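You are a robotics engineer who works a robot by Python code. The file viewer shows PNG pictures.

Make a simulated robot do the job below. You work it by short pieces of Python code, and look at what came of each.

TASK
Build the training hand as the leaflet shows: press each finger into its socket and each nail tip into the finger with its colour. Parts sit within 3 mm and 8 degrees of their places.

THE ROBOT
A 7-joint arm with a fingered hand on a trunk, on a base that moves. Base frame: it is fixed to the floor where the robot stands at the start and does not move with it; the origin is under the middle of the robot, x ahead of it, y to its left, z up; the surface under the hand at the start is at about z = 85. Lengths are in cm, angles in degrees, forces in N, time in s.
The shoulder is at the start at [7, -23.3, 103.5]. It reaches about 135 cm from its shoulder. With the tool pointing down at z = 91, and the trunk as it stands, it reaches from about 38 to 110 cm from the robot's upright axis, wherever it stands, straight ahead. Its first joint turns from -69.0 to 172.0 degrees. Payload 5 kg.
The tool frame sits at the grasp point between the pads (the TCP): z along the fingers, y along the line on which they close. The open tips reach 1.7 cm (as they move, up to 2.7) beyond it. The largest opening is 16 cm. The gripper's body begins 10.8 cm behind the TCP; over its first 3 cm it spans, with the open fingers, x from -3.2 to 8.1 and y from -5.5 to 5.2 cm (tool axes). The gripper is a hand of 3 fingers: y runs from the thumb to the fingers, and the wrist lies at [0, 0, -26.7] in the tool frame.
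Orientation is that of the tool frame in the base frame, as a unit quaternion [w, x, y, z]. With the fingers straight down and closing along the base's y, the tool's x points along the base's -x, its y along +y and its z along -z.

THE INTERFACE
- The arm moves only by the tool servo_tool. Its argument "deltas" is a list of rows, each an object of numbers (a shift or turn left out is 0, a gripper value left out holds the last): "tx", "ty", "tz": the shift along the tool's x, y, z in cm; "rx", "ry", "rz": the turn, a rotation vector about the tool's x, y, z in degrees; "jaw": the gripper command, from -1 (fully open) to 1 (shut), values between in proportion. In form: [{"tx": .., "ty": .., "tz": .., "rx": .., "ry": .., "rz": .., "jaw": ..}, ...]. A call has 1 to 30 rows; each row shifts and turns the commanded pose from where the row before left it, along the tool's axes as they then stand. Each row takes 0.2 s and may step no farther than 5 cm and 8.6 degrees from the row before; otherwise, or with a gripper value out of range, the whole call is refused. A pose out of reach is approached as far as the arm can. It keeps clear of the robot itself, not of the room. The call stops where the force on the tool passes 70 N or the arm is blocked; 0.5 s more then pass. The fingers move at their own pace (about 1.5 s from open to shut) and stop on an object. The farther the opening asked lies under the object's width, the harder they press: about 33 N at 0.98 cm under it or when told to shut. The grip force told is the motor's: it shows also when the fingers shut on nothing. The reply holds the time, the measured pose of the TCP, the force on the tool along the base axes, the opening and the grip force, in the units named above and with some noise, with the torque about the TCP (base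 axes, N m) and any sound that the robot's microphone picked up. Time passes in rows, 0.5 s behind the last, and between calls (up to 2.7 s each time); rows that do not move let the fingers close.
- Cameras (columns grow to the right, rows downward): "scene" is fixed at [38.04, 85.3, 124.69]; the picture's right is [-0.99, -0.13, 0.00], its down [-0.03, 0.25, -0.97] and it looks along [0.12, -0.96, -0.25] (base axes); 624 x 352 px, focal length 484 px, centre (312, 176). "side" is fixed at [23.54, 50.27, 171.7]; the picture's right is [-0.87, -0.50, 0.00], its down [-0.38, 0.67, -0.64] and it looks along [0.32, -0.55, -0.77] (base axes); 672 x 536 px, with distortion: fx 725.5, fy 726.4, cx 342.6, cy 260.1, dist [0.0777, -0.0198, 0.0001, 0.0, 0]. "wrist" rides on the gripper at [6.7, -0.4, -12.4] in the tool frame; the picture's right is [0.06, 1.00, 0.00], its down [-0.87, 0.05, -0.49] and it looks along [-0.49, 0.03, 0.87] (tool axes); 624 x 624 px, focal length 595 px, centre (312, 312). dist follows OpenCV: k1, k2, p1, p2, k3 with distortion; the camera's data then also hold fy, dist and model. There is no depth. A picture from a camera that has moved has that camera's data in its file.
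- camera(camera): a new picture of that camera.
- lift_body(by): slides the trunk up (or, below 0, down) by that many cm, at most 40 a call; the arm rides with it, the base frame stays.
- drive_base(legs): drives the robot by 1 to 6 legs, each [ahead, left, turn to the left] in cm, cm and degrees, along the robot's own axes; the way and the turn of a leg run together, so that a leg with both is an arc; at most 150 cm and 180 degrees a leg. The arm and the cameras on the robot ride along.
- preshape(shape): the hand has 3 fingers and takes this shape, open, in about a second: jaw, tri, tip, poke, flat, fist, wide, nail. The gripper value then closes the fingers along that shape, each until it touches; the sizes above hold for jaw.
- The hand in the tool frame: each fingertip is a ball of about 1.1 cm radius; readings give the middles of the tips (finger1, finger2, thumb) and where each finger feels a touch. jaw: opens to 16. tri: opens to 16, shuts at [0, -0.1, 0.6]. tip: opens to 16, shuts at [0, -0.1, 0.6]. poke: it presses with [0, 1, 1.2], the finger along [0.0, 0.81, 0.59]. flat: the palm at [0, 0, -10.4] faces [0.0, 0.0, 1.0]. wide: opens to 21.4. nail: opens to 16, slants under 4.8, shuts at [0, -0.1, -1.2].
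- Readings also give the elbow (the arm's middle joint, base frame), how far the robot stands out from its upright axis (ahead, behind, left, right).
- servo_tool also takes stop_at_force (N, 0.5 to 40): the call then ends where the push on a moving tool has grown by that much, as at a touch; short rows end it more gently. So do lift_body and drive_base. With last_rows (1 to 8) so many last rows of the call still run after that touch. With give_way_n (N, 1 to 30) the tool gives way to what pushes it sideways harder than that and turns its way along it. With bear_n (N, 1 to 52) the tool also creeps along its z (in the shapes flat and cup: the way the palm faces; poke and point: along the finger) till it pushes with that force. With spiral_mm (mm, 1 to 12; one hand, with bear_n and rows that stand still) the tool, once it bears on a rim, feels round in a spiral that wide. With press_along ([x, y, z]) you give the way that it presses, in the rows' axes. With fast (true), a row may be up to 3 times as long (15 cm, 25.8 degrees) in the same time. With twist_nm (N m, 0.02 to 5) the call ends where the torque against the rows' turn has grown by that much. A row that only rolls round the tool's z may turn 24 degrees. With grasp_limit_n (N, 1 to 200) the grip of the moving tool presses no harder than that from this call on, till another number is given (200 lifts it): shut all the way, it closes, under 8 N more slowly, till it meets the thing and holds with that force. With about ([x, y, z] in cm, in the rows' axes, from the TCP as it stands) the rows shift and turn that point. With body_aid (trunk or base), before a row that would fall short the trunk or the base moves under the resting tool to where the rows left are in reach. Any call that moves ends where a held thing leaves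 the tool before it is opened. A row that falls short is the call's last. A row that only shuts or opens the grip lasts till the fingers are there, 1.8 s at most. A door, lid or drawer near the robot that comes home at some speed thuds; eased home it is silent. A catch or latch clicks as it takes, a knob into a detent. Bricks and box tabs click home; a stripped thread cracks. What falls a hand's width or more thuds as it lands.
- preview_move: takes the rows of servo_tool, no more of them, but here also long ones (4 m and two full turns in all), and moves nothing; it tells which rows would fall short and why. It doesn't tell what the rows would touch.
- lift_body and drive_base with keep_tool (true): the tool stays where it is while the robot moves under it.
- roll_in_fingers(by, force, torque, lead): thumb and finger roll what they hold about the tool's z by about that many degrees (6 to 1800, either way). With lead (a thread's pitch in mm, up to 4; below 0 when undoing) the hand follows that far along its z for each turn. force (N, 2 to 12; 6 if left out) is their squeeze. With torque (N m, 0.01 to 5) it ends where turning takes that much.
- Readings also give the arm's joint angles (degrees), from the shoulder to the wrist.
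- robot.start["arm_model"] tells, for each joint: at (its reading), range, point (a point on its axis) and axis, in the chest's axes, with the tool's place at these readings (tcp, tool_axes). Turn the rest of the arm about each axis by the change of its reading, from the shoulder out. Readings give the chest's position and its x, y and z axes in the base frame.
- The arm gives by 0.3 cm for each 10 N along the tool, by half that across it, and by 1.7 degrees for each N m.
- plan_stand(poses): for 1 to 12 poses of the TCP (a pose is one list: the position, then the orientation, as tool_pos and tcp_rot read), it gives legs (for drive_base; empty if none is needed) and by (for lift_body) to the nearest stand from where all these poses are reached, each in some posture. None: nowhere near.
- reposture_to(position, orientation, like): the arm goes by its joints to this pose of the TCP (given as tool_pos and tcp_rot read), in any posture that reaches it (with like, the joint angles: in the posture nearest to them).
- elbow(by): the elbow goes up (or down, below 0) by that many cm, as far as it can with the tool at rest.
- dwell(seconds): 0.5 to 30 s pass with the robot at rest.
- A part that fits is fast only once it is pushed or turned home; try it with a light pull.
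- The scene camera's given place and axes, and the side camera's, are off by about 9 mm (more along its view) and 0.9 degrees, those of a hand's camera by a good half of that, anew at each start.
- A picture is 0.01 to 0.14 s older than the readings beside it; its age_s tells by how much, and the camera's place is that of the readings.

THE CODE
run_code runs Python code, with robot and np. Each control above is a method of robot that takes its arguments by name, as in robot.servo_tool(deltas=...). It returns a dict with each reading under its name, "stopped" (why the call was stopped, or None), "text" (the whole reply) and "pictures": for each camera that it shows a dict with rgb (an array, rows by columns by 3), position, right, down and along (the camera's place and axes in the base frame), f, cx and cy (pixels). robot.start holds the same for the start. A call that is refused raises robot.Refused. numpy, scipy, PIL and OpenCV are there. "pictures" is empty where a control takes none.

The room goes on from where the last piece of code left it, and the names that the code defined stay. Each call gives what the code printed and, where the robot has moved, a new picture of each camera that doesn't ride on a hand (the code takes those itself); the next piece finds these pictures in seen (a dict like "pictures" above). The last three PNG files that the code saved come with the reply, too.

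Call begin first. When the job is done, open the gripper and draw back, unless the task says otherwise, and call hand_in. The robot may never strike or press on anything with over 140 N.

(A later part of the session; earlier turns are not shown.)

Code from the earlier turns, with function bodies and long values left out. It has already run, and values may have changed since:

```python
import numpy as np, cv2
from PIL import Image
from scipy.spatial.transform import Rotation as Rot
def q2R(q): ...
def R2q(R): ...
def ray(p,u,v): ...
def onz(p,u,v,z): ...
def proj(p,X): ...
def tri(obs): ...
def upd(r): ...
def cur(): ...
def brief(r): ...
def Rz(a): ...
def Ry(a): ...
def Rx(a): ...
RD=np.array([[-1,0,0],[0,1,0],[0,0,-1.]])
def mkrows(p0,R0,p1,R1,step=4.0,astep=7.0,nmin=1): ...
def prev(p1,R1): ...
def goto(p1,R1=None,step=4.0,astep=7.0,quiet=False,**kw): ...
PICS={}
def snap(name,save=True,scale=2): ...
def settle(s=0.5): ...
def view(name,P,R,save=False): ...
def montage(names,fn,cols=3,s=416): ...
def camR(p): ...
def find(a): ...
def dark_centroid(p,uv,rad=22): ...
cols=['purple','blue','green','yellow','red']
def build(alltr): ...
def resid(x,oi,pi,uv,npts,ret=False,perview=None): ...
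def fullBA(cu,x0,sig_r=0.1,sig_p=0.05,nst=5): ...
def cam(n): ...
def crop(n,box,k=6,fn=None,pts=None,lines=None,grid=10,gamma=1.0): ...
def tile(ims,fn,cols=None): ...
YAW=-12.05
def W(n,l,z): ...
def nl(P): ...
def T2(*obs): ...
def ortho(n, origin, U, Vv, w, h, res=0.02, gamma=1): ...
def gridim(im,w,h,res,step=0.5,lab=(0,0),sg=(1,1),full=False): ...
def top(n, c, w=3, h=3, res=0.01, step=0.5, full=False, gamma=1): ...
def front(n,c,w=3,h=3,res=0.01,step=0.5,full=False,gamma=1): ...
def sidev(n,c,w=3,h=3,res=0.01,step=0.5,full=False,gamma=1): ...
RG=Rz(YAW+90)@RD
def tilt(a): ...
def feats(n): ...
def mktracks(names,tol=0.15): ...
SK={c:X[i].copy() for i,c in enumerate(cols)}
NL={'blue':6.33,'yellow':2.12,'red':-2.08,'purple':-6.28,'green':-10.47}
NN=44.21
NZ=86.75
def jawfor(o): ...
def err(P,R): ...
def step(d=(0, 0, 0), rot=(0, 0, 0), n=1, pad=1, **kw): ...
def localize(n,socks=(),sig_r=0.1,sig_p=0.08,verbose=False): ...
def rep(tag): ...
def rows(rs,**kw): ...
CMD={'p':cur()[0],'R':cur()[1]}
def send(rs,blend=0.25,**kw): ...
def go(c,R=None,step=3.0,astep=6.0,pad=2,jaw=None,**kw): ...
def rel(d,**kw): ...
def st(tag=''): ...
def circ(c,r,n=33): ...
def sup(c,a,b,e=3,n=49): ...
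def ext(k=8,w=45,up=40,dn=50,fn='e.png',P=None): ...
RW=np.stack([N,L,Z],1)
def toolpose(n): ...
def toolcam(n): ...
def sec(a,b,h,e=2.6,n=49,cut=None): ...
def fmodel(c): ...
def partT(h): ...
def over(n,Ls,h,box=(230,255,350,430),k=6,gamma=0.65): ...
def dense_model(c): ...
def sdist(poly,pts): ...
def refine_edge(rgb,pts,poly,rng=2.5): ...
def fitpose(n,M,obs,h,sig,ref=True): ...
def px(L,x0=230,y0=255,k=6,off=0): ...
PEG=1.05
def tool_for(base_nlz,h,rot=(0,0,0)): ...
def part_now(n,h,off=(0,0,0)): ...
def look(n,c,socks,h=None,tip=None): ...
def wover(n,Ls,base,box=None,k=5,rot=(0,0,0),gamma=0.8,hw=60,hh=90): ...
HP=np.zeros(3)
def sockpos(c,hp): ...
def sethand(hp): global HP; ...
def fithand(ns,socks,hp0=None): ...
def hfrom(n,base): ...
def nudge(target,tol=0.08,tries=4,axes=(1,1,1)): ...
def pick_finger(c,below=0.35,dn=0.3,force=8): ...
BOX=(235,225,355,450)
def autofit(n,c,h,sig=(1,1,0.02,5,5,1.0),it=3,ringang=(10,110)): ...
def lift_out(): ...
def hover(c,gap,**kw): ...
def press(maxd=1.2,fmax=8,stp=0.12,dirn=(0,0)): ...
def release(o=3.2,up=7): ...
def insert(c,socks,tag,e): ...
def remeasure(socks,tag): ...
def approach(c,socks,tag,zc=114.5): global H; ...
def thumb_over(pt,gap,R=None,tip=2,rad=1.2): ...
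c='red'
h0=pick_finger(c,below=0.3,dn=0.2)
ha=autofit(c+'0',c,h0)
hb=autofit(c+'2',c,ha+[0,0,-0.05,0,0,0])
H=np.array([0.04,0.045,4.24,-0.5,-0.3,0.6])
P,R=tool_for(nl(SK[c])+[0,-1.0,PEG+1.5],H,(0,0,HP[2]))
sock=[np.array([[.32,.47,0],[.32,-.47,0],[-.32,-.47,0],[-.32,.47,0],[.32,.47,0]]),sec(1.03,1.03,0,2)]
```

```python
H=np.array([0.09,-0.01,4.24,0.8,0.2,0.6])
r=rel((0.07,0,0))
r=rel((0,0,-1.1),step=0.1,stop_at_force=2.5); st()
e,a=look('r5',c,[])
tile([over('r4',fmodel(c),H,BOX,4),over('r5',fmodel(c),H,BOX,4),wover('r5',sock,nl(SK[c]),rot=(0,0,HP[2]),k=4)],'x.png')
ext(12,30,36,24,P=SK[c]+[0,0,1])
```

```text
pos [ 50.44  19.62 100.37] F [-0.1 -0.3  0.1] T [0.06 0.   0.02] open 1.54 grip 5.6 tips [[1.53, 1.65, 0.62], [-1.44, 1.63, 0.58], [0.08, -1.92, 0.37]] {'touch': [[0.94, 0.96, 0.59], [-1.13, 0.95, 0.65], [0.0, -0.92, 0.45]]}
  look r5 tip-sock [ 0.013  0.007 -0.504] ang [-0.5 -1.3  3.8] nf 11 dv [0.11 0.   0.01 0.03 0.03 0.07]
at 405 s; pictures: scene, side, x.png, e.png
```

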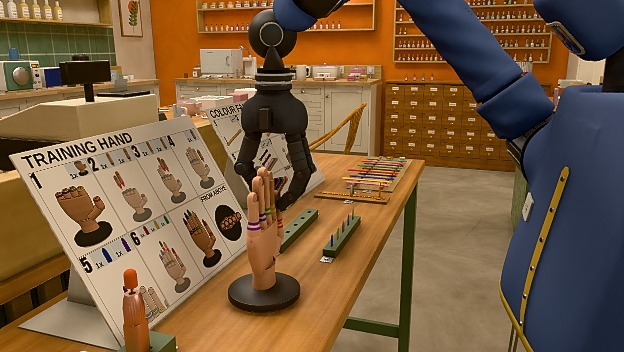

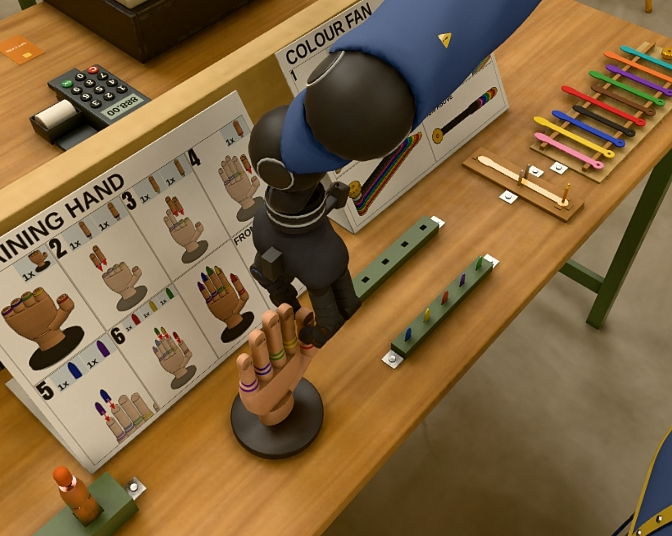

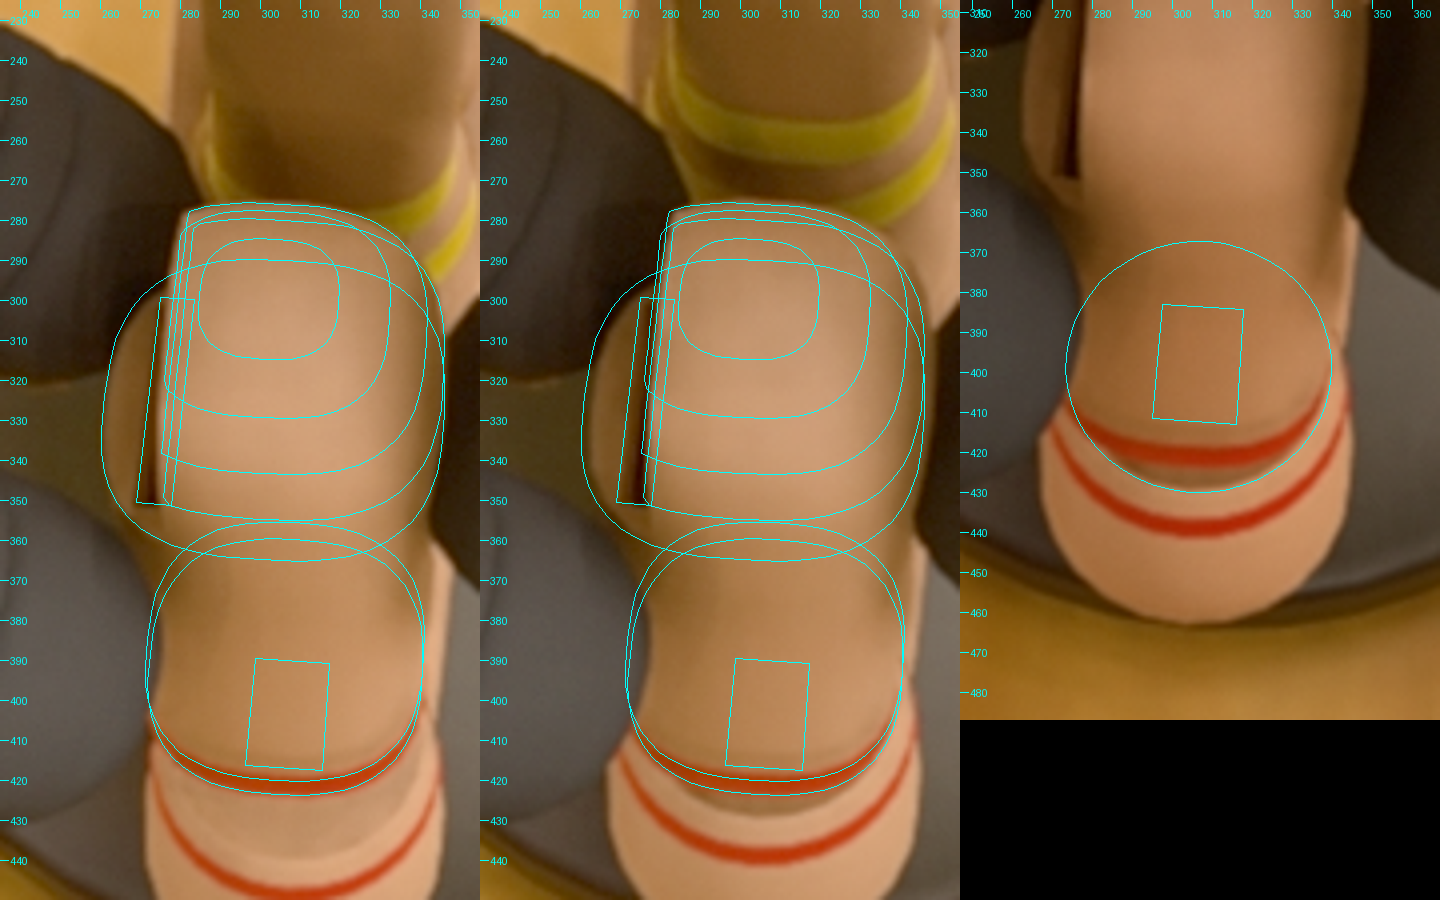

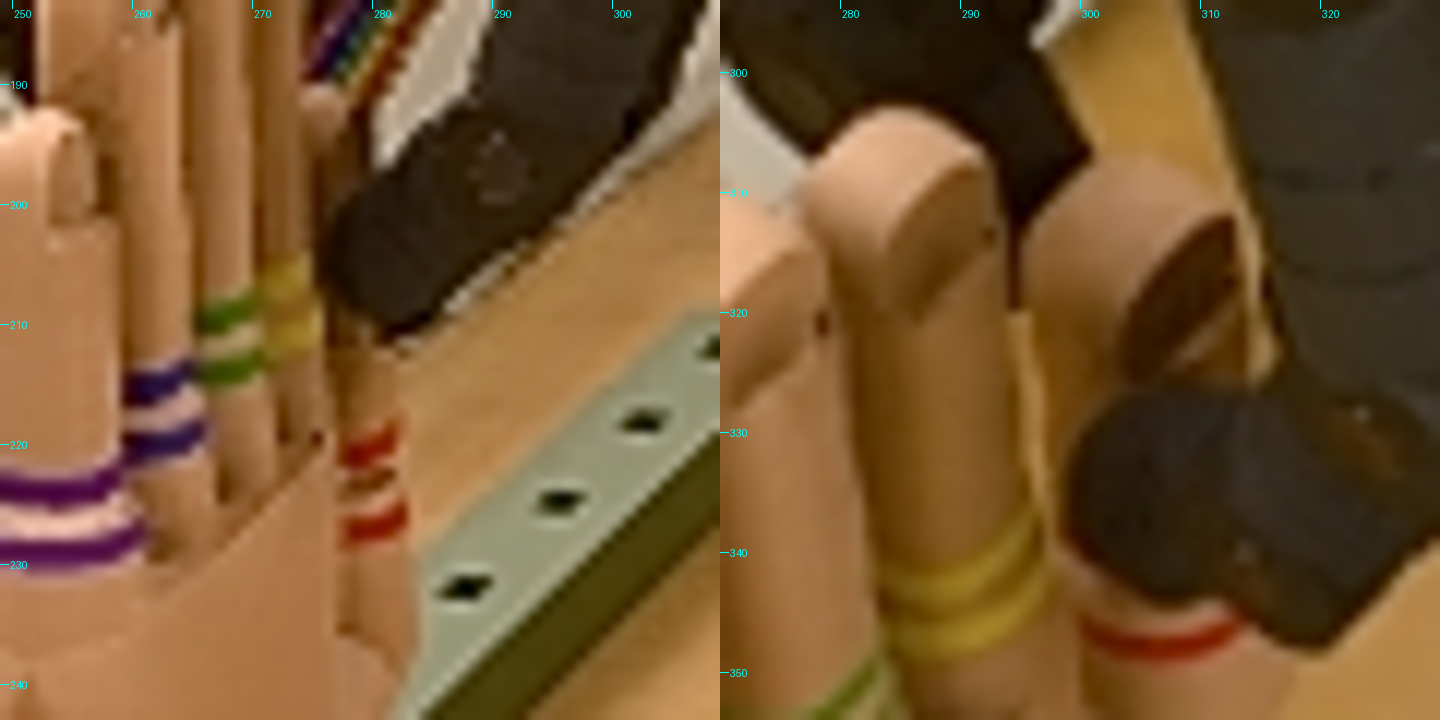

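```python
def press(maxd=1.2,fmax=8,stp=0.12,dirn=(0,0),flat=2.2):
    z0=CMD['p'][2]; heard=False
    while z0-CMD['p'][2]<maxd:
        r=rel((dirn[0],dirn[1],-stp),pad=3,stop_at_force=12); st()
        if r.get('heard'): heard=True
        f=r.get('mean force',r['ft_force'])
        if heard or r['stopped'] or f[2]>fmax or np.hypot(f[0],f[1])>flat: break
    return heard
print(press())
```

```text
pos [ 50.42  19.55 100.24] F [-0.3 -0.4  0. ] T [0.01 0.01 0.  ] open 1.58 grip 5.3 tips [[1.53, 1.65, 0.62], [-1.53, 1.66, 0.58], [0.08, -1.92, 0.37]] {'touch': [[0.9, 1.12, 0.59], [-1.07, 1.0, 0.59], [-0.05, -1.06, 0.47]]}
 pos [ 50.36  19.62 100.1 ] F [-0.   0.1  0.1] T [ 0.01  0.   -0.01] open 1.58 grip 5.6 tips [[1.53, 1.65, 0.62], [-1.53, 1.66, 0.58], [0.08, -1.92, 0.37]] {'touch': [[0.93, 0.94, 0.53], [-1.0, 0.97, 0.58], [0.07, -1.01, 0.47]]}
 pos [50.34 19.61 99.91] F [-0.3 -0.   0.4] T [ 0.   -0.05  0.  ] open 1.58 grip 5.7 tips [[1.53, 1.65, 0.62], [-1.53, 1.66, 0.58], [0.08, -1.92, 0.37]] {'touch': [[0.89, 0.95, 0.67], [-1.02, 1.02, 0.58], [0.01, -0.98, 0.48]]}
 pos [50.33 19.54 99.9 ] F [ 0.  -0.   0.1] T [-0.03 -0.04  0.05] open 1.58 grip 5.5 tips [[1.53, 1.65, 0.62], [-1.53, 1.66, 0.58], [0.08, -1.92, 0.37]] {'touch': [[0.92, 1.07, 0.56], [-0.99, 1.01, 0.64], [-0.02, -1.03, 0.52]]}
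 pos [50.41 19.54 99.84] F [ 0.5 -0.4  2.1] T [ 0.01 -0.03  0.01] open 1.49 grip 8.2 tips [[1.53, 1.65, 0.62], [-1.6, 1.65, 0.69], [-0.04, -1.9, 0.44]] {'touch': [[0.92, 1.12, 0.58], [-1.01, 1.01, 0.7], [-0.03, -0.94, 0.46]]}
SOUND snap
 pos [50.46 19.55 99.8 ] F [ 1.7 -1.8  5.7] T [-0.04 -0.05  0.  ] open 1.51 grip 8.2 tips [[1.53, 1.65, 0.62], [-1.47, 1.6, 0.63], [-0.04, -1.9, 0.44]] {'touch': [[0.99, 1.0, 0.62], [-1.11, 1.0, 0.59], [-0.01, -1.07, 0.5]], 'heard': 'snap'}
True
at 411 s; pictures: scene, side
```

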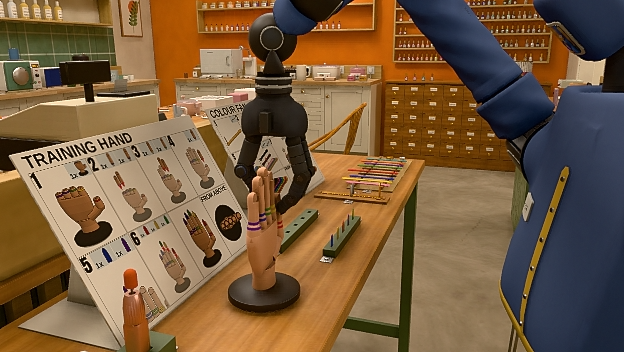

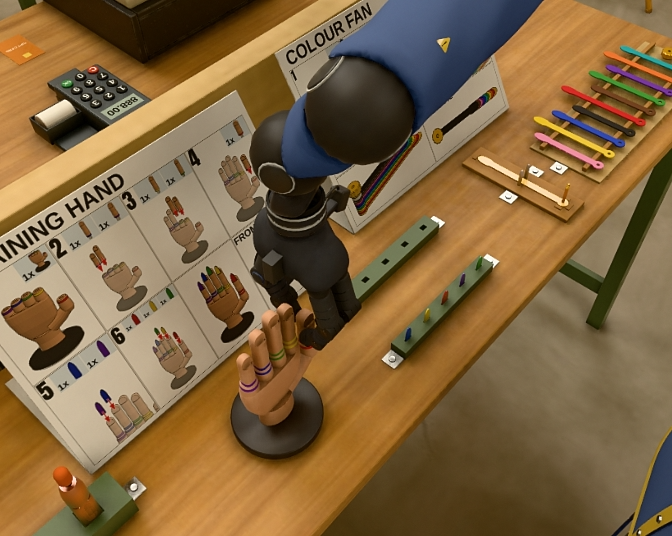

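```python
release(3.6,12)
go((53,24,112),Rz(YAW+4)@Ry(8)@RD,jaw=-0.8); snap('s1',False); localize('s1',verbose=True)
go((51,24,110.5),Rz(YAW+4)@RD); snap('s2',False); localize('s2',verbose=True)
go((48,24,108),Rz(YAW+4)@Ry(-20)@RD); snap('s3',False); localize('s3',verbose=True)
go((50,23,111.5),Rz(YAW+4)@RD)
go((49.3,22,111.5),Rz(YAW+94)@RD); snap('s4',False); localize('s4',verbose=True)
ims=[wover(n,fmodel(k)[2:8],nl(SK[k]),rot=(0,0,HP[2]),k=4,hw=37,hh=37) for n in ['s1','s2','s3','s4'] for k in cols]
tile(ims,'x.png',5)
Image.fromarray(PICS['s3']['rgb']).resize((1248,1248),Image.LANCZOS).save('w.png')
```

```text
pos [50.33 19.56 99.78] F [0.2 0.1 0.4] T [ 0.01  0.04 -0.04] open 3.57 grip 0.1 tips [[1.51, 2.82, 0.61], [-1.49, 2.95, 0.59], [-0.05, -3.0, 0.49]] {}
s1 293 [-0.03   0.007 -0.031  0.069 -0.091  0.028]
s2 337 [-0.076  0.047  0.05  -0.011 -0.063 -0.058]
s3 242 [ 0.047  0.087 -0.055 -0.035 -0.006  0.072]
s4 130 [ 0.03  -0.02   0.026  0.004 -0.029  0.094]
at 428 s; pictures: scene, side, x.png, w.png
```

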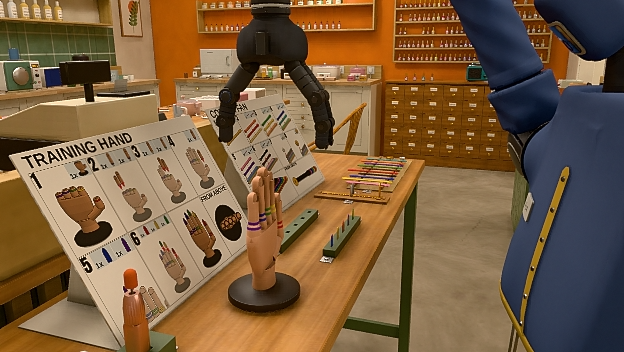

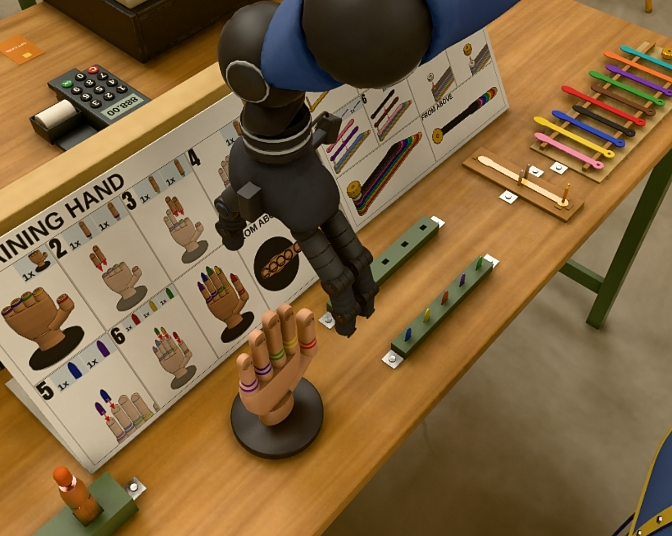

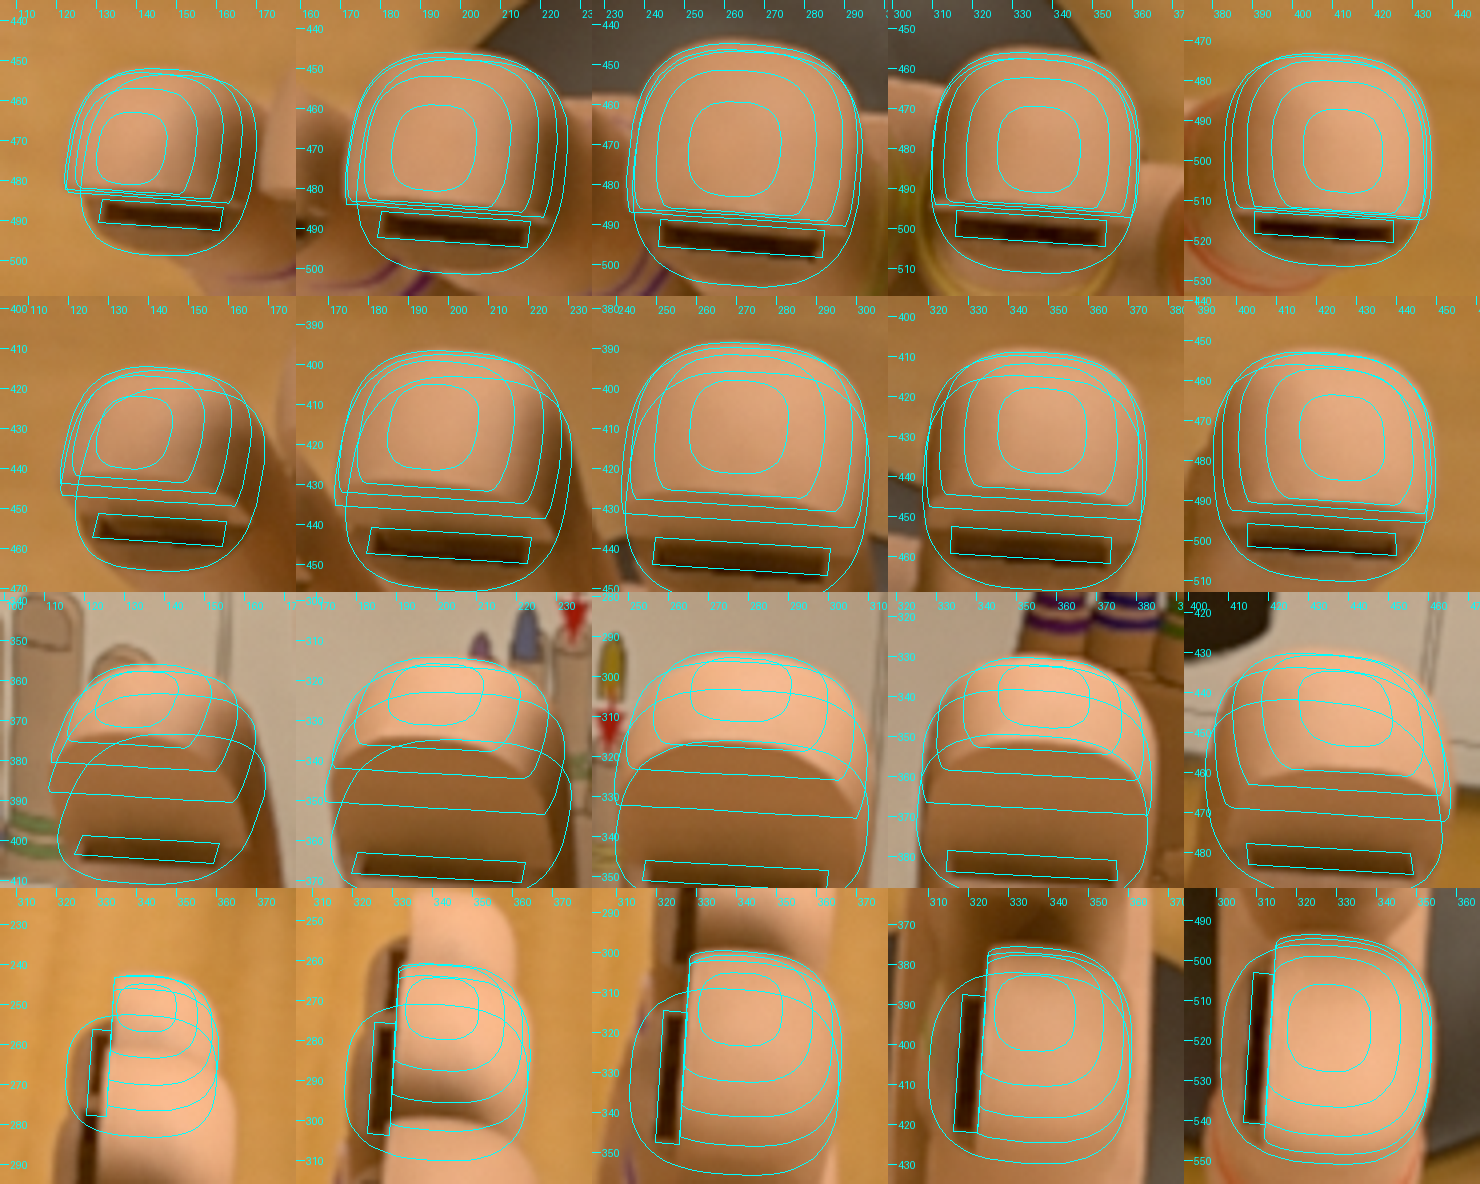

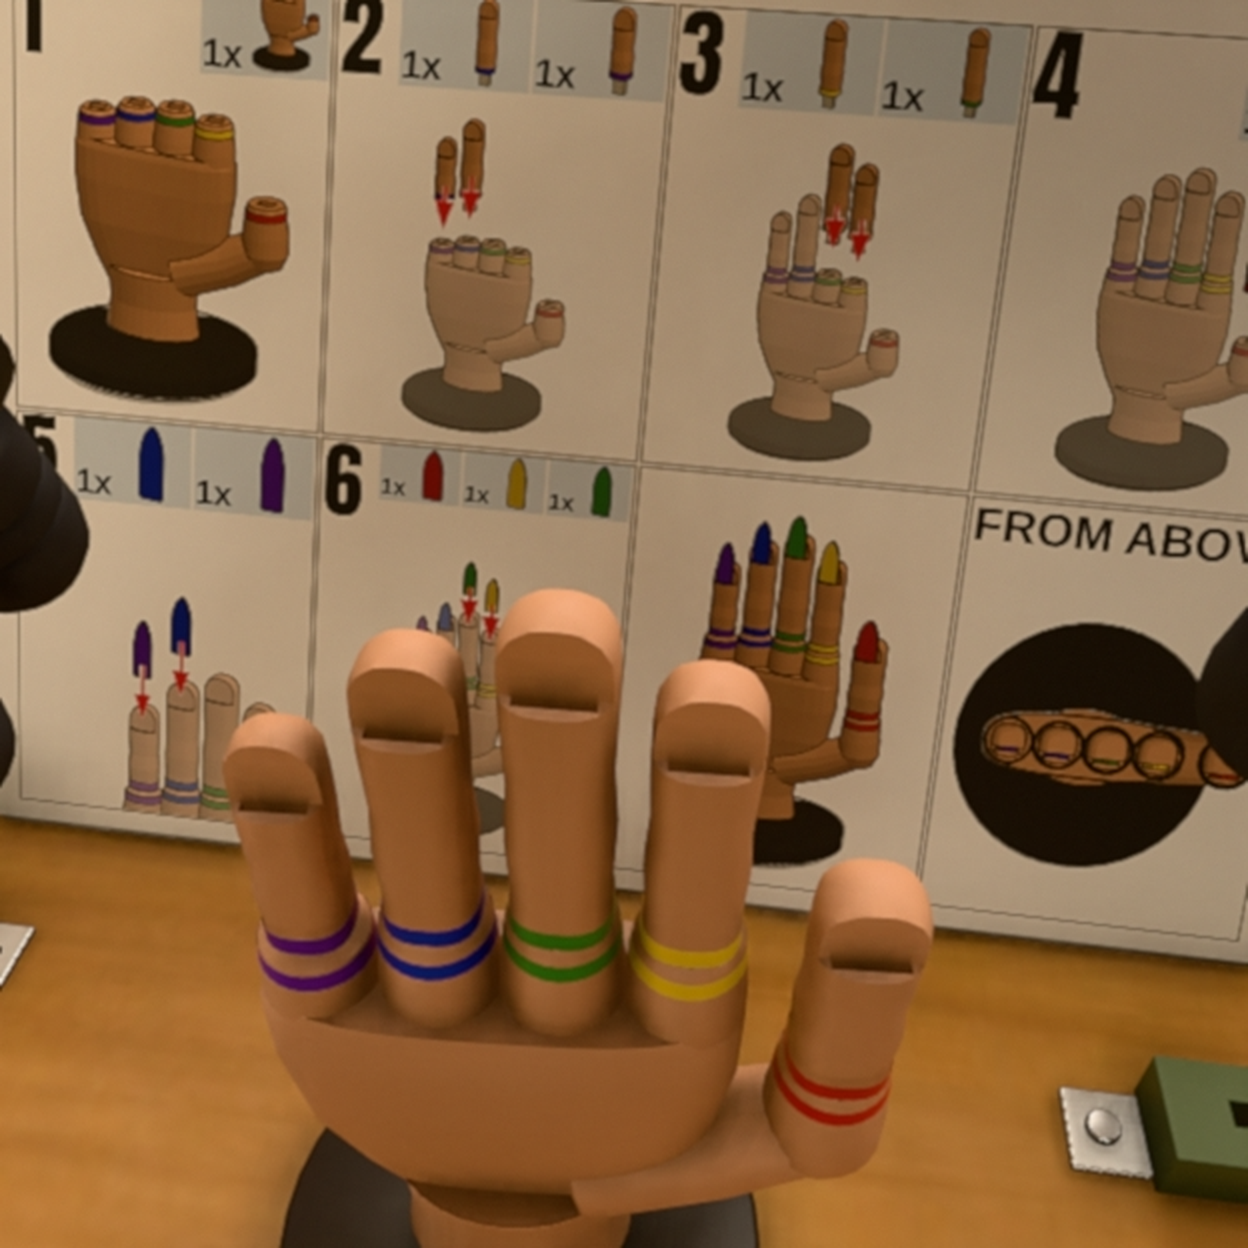

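```python
NW={'purple':1.02,'blue':1.17,'yellow':1.17,'green':1.22,'red':1.32}; NTOP=89.25; NT=0.15; ND=0.9
def nmodel(c):
    # origin: nail centre at rack-top level; axes n,l,z
    w=NW[c]/2; zs=np.array([-ND,0,0.9,1.2,1.5,1.8,2.0,2.2,2.35,2.45,2.5]); f=np.array([1,1,1,0.99,0.93,0.81,0.70,0.55,0.39,0.21,0.0])
    o=np.r_[np.c_[f*w,zs],np.c_[-f*w,zs][::-1],[[w,-ND]]]
    return [np.c_[np.full(len(o),s*NT/2),o] for s in (-1,1)]
def pinchR(u_tool,sign):
    # returns matrix of part axes (n,l,z) in tool frame; sign=-1: finger in front (u=-n)
    u=np.array(u_tool,float); u/=np.linalg.norm(u); n=sign*u; z_=np.array([0,0,-1.]); z_-=n*(z_@n); z_/=np.linalg.norm(z_)
    return np.stack([n,np.cross(z_,n),z_],1)
RA=pinchR((1.5,1.72,0.15),-1); GP=np.array([0.81,0.02,0.45])
def tool_grip(pt,Rp,G=GP,rot=(0,0,0)):
    Rw=Rot.from_rotvec(W(*rot),degrees=True).as_matrix()@RW; R=Rw@Rp.T
    return nl(W(*pt)-R@G),R
c='blue'
P,R=tool_grip((NN,NL[c],NTOP-0.65),RA); print(P,nl(R[:,0]),nl(R[:,1]),nl(R[:,2]))
go((46,10,110),R,jaw=jawfor(1.3))
go(P+[0,0,7],R); go(P+[0,0,3],R,step=1); nudge(P+[0,0,3]); st()
snap('n0',False); localize('n0',verbose=True)
tile([crop('n0',(100,150,500,600),2,gamma=0.7),wover('n0',nmodel(c),(NN,NL[c],NZ),k=7,hw=45,hh=60)],'x.png')
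```

```text
[44.78579062  6.92732049 89.01312636] [-0.65584778 -0.75366142  0.04310644] [-0.75203878  0.65726286  0.04942872] [-6.55847776e-02 -5.03034109e-19 -9.97847001e-01]
 pos [44.86  6.97 92.05] F [-0.1  0.4  0.5] T [-0.01 -0.04 -0.03] open 1.45 grip 0.1 tips [[1.5, 1.66, 0.53], [-1.51, 1.72, 0.61], [-0.05, -1.93, 0.46]] {}
n0 4 [ 0.062  0.017  0.019 -0.048 -0.009  0.06 ]
at 434 s; pictures: scene, side, x.png
```

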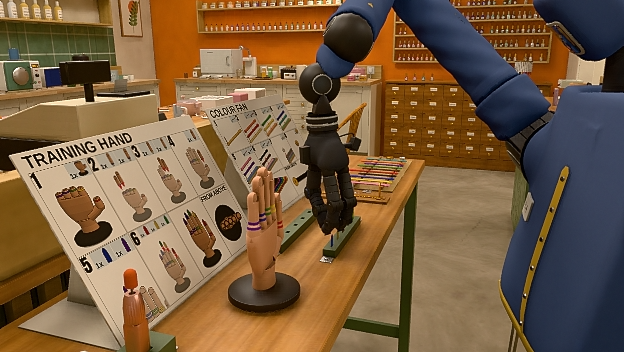

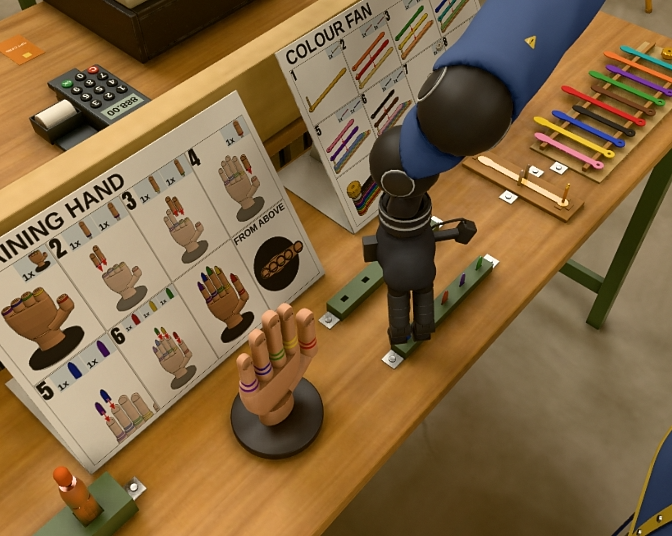

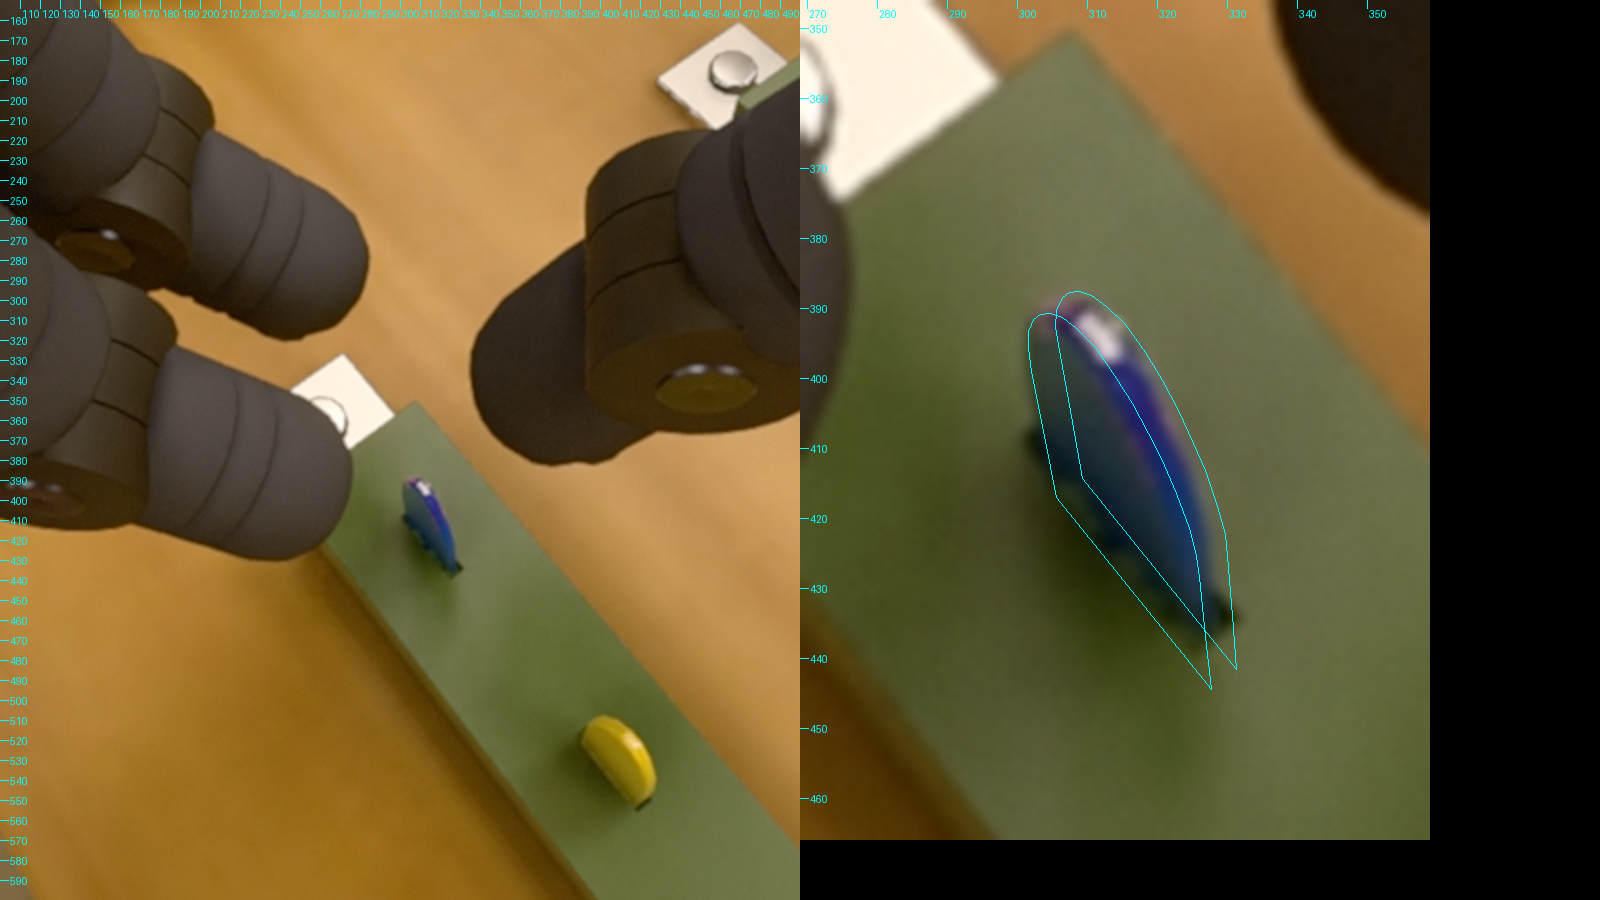

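```python
go(P,R,step=0.5,stop_at_force=3); nudge(P,0.06,5); st()
NB=(245,290,375,440)
snap('n1',False)
send([{'jaw':jawfor(0.4)},{},{}]); st(); snap('n2',False)
def nov(n,c,base=None,k=5,box=NB): return wover(n,nmodel(c),base or (NN,NL[c],NZ),box=box,k=k,gamma=0.6)
tile([nov('n1',c),nov('n2',c)],'x.png')
```

```text
pos [44.73  6.87 88.97] F [-0.1  0.4  0.6] T [-0.04 -0.02  0.  ] open 1.45 grip 0.0 tips [[1.5, 1.66, 0.53], [-1.51, 1.72, 0.61], [-0.05, -1.93, 0.46]] {}
 pos [44.73  6.87 88.97] F [ 0.1  0.1 -0.1] T [ 0.01  0.04 -0.01] open 0.44 grip 0.1 tips [[1.52, 1.26, 0.67], [-1.54, 1.24, 0.64], [-0.02, -1.39, 0.6]] {}
at 439 s; pictures: scene, side, x.png
```

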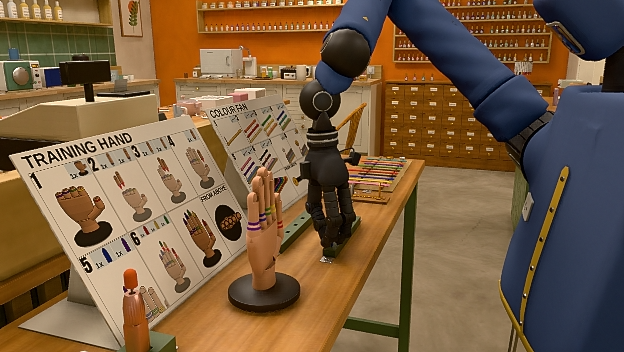

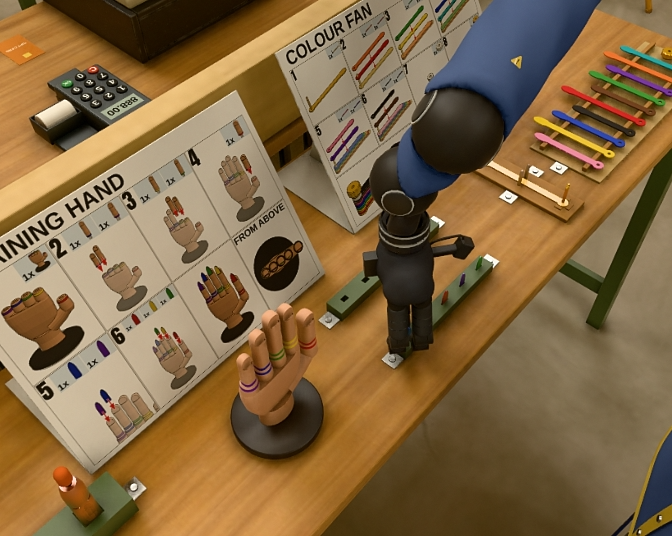

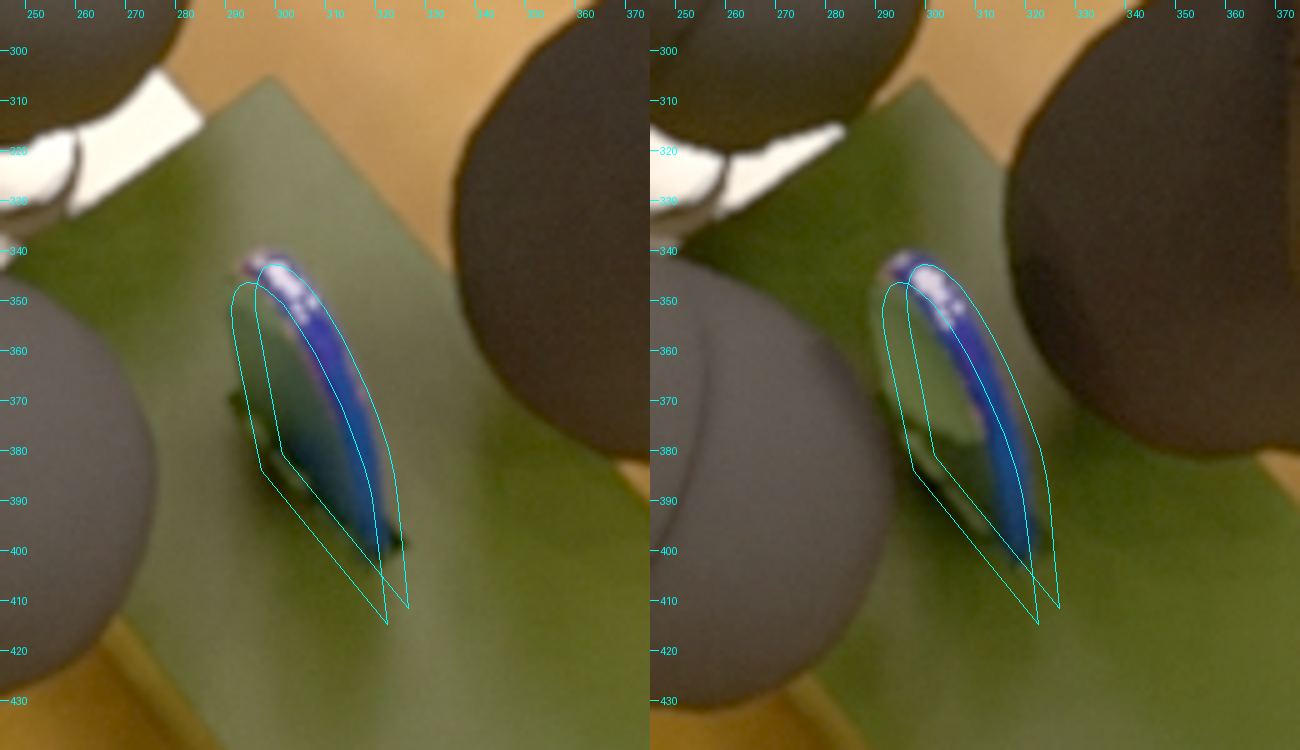

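```python
r=send([{'jaw':1.0},{},{},{}],grasp_limit_n=5); st(); snap('n3',False)
settle(1.0); st(); snap('n4',False)
tile([nov('n3',c),nov('n4',c)],'x.png')
```

```text
pos [44.73  6.87 88.97] F [-0.1 -0.4 -0. ] T [ 0.01 -0.01 -0.01] open 0.02 grip 5.2 tips [[1.49, 0.74, 0.57], [-1.54, 0.63, 0.45], [-0.01, -0.8, 0.35]] {'touch': [[0.88, 0.07, 0.48], None, [0.34, 0.03, 0.44]]}
 pos [44.73  6.87 88.97] F [ 0.1 -0.2  0. ] T [-0.02 -0.02  0.02] open 0.02 grip 5.2 tips [[1.49, 0.74, 0.57], [-1.54, 0.63, 0.45], [-0.01, -0.8, 0.35]] {'touch': [[0.88, 0.06, 0.5], None, [0.34, 0.07, 0.54]]}
at 441 s; pictures: scene, side, x.png
```

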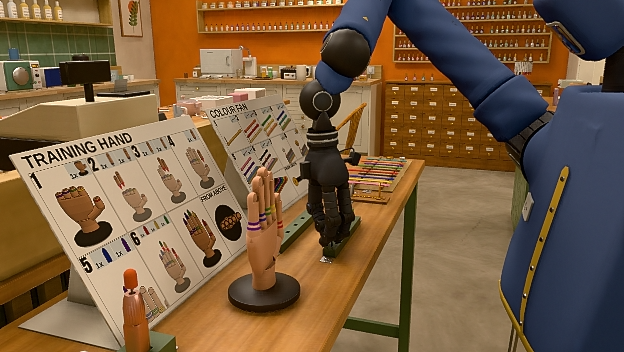

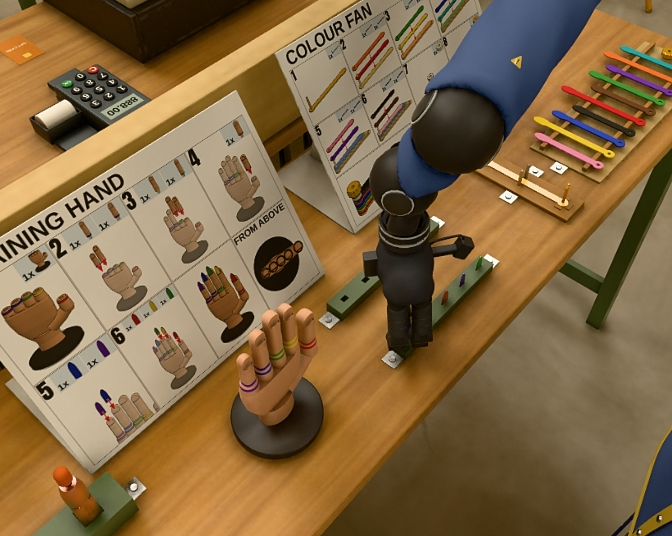

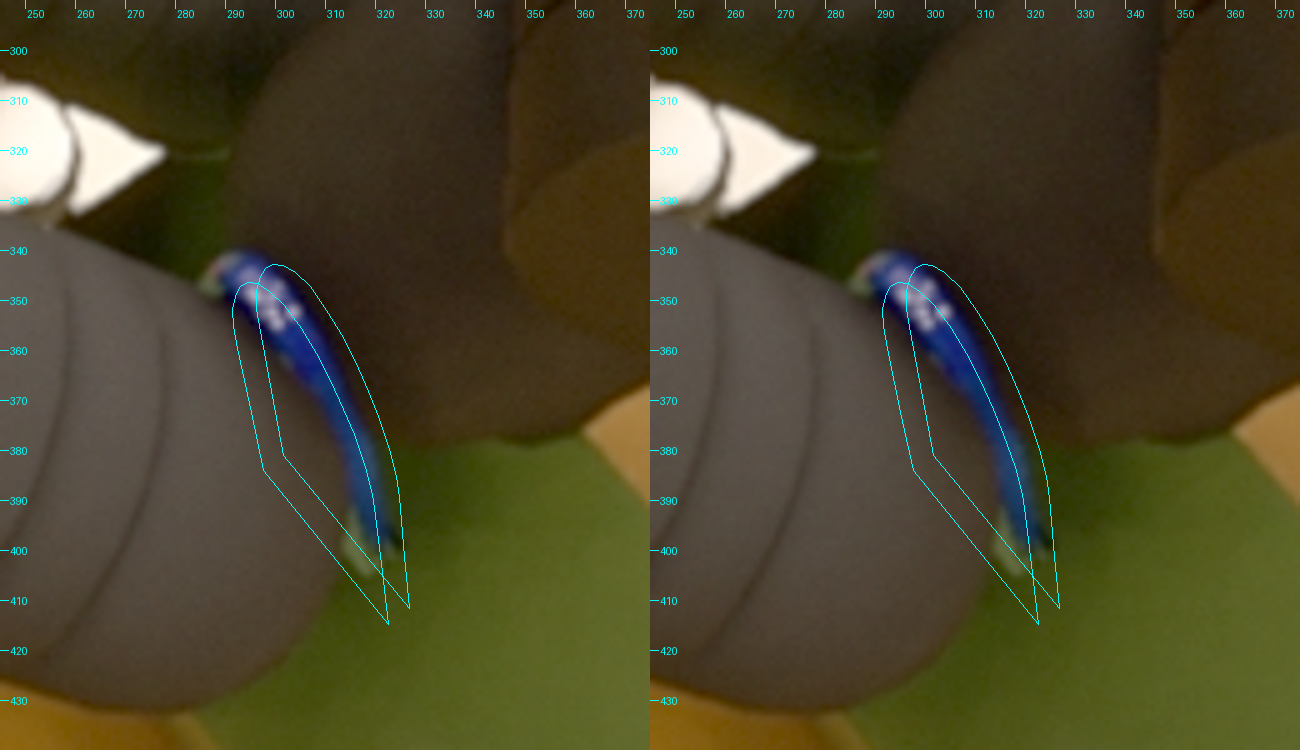

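```python
rel((0,0,0.5),step=0.15); st(); snap('n5',False)
rel((0,0,1.0),step=0.2); st(); snap('n6',False)
rel((0,0,5.0),step=1); st(); snap('n7',False)
tile([crop(n,(265,325,345,435),6,gamma=0.6) for n in ['n5','n6','n7']],'x.png')
ext(12,30,20,40)
```

```text
pos [44.75  6.84 89.52] F [-0.  -0.1 -0.3] T [-0.03 -0.01 -0.03] open 0.02 grip 4.7 tips [[1.49, 0.74, 0.57], [-1.54, 0.63, 0.45], [-0.01, -0.8, 0.35]] {'touch': [[0.9, 0.11, 0.46], None, [0.28, 0.01, 0.54]]}
 pos [44.72  6.83 90.52] F [ 0.1 -0.1 -0. ] T [-0.02  0.01  0.02] open 0.02 grip 5.2 tips [[1.49, 0.74, 0.57], [-1.54, 0.63, 0.45], [-0.01, -0.8, 0.35]] {'touch': [[0.82, 0.1, 0.6], None, [0.32, -0.13, 0.49]]}
 pos [44.65  6.78 95.61] F [0.5 0.1 0.6] T [ 0.05  0.01 -0.01] open 0.02 grip 4.6 tips [[1.49, 0.74, 0.57], [-1.54, 0.63, 0.45], [-0.01, -0.8, 0.35]] {'touch': [[0.89, 0.09, 0.43], None, [0.24, -0.1, 0.55]]}
at 445 s; pictures: scene, side, x.png, e.png
```

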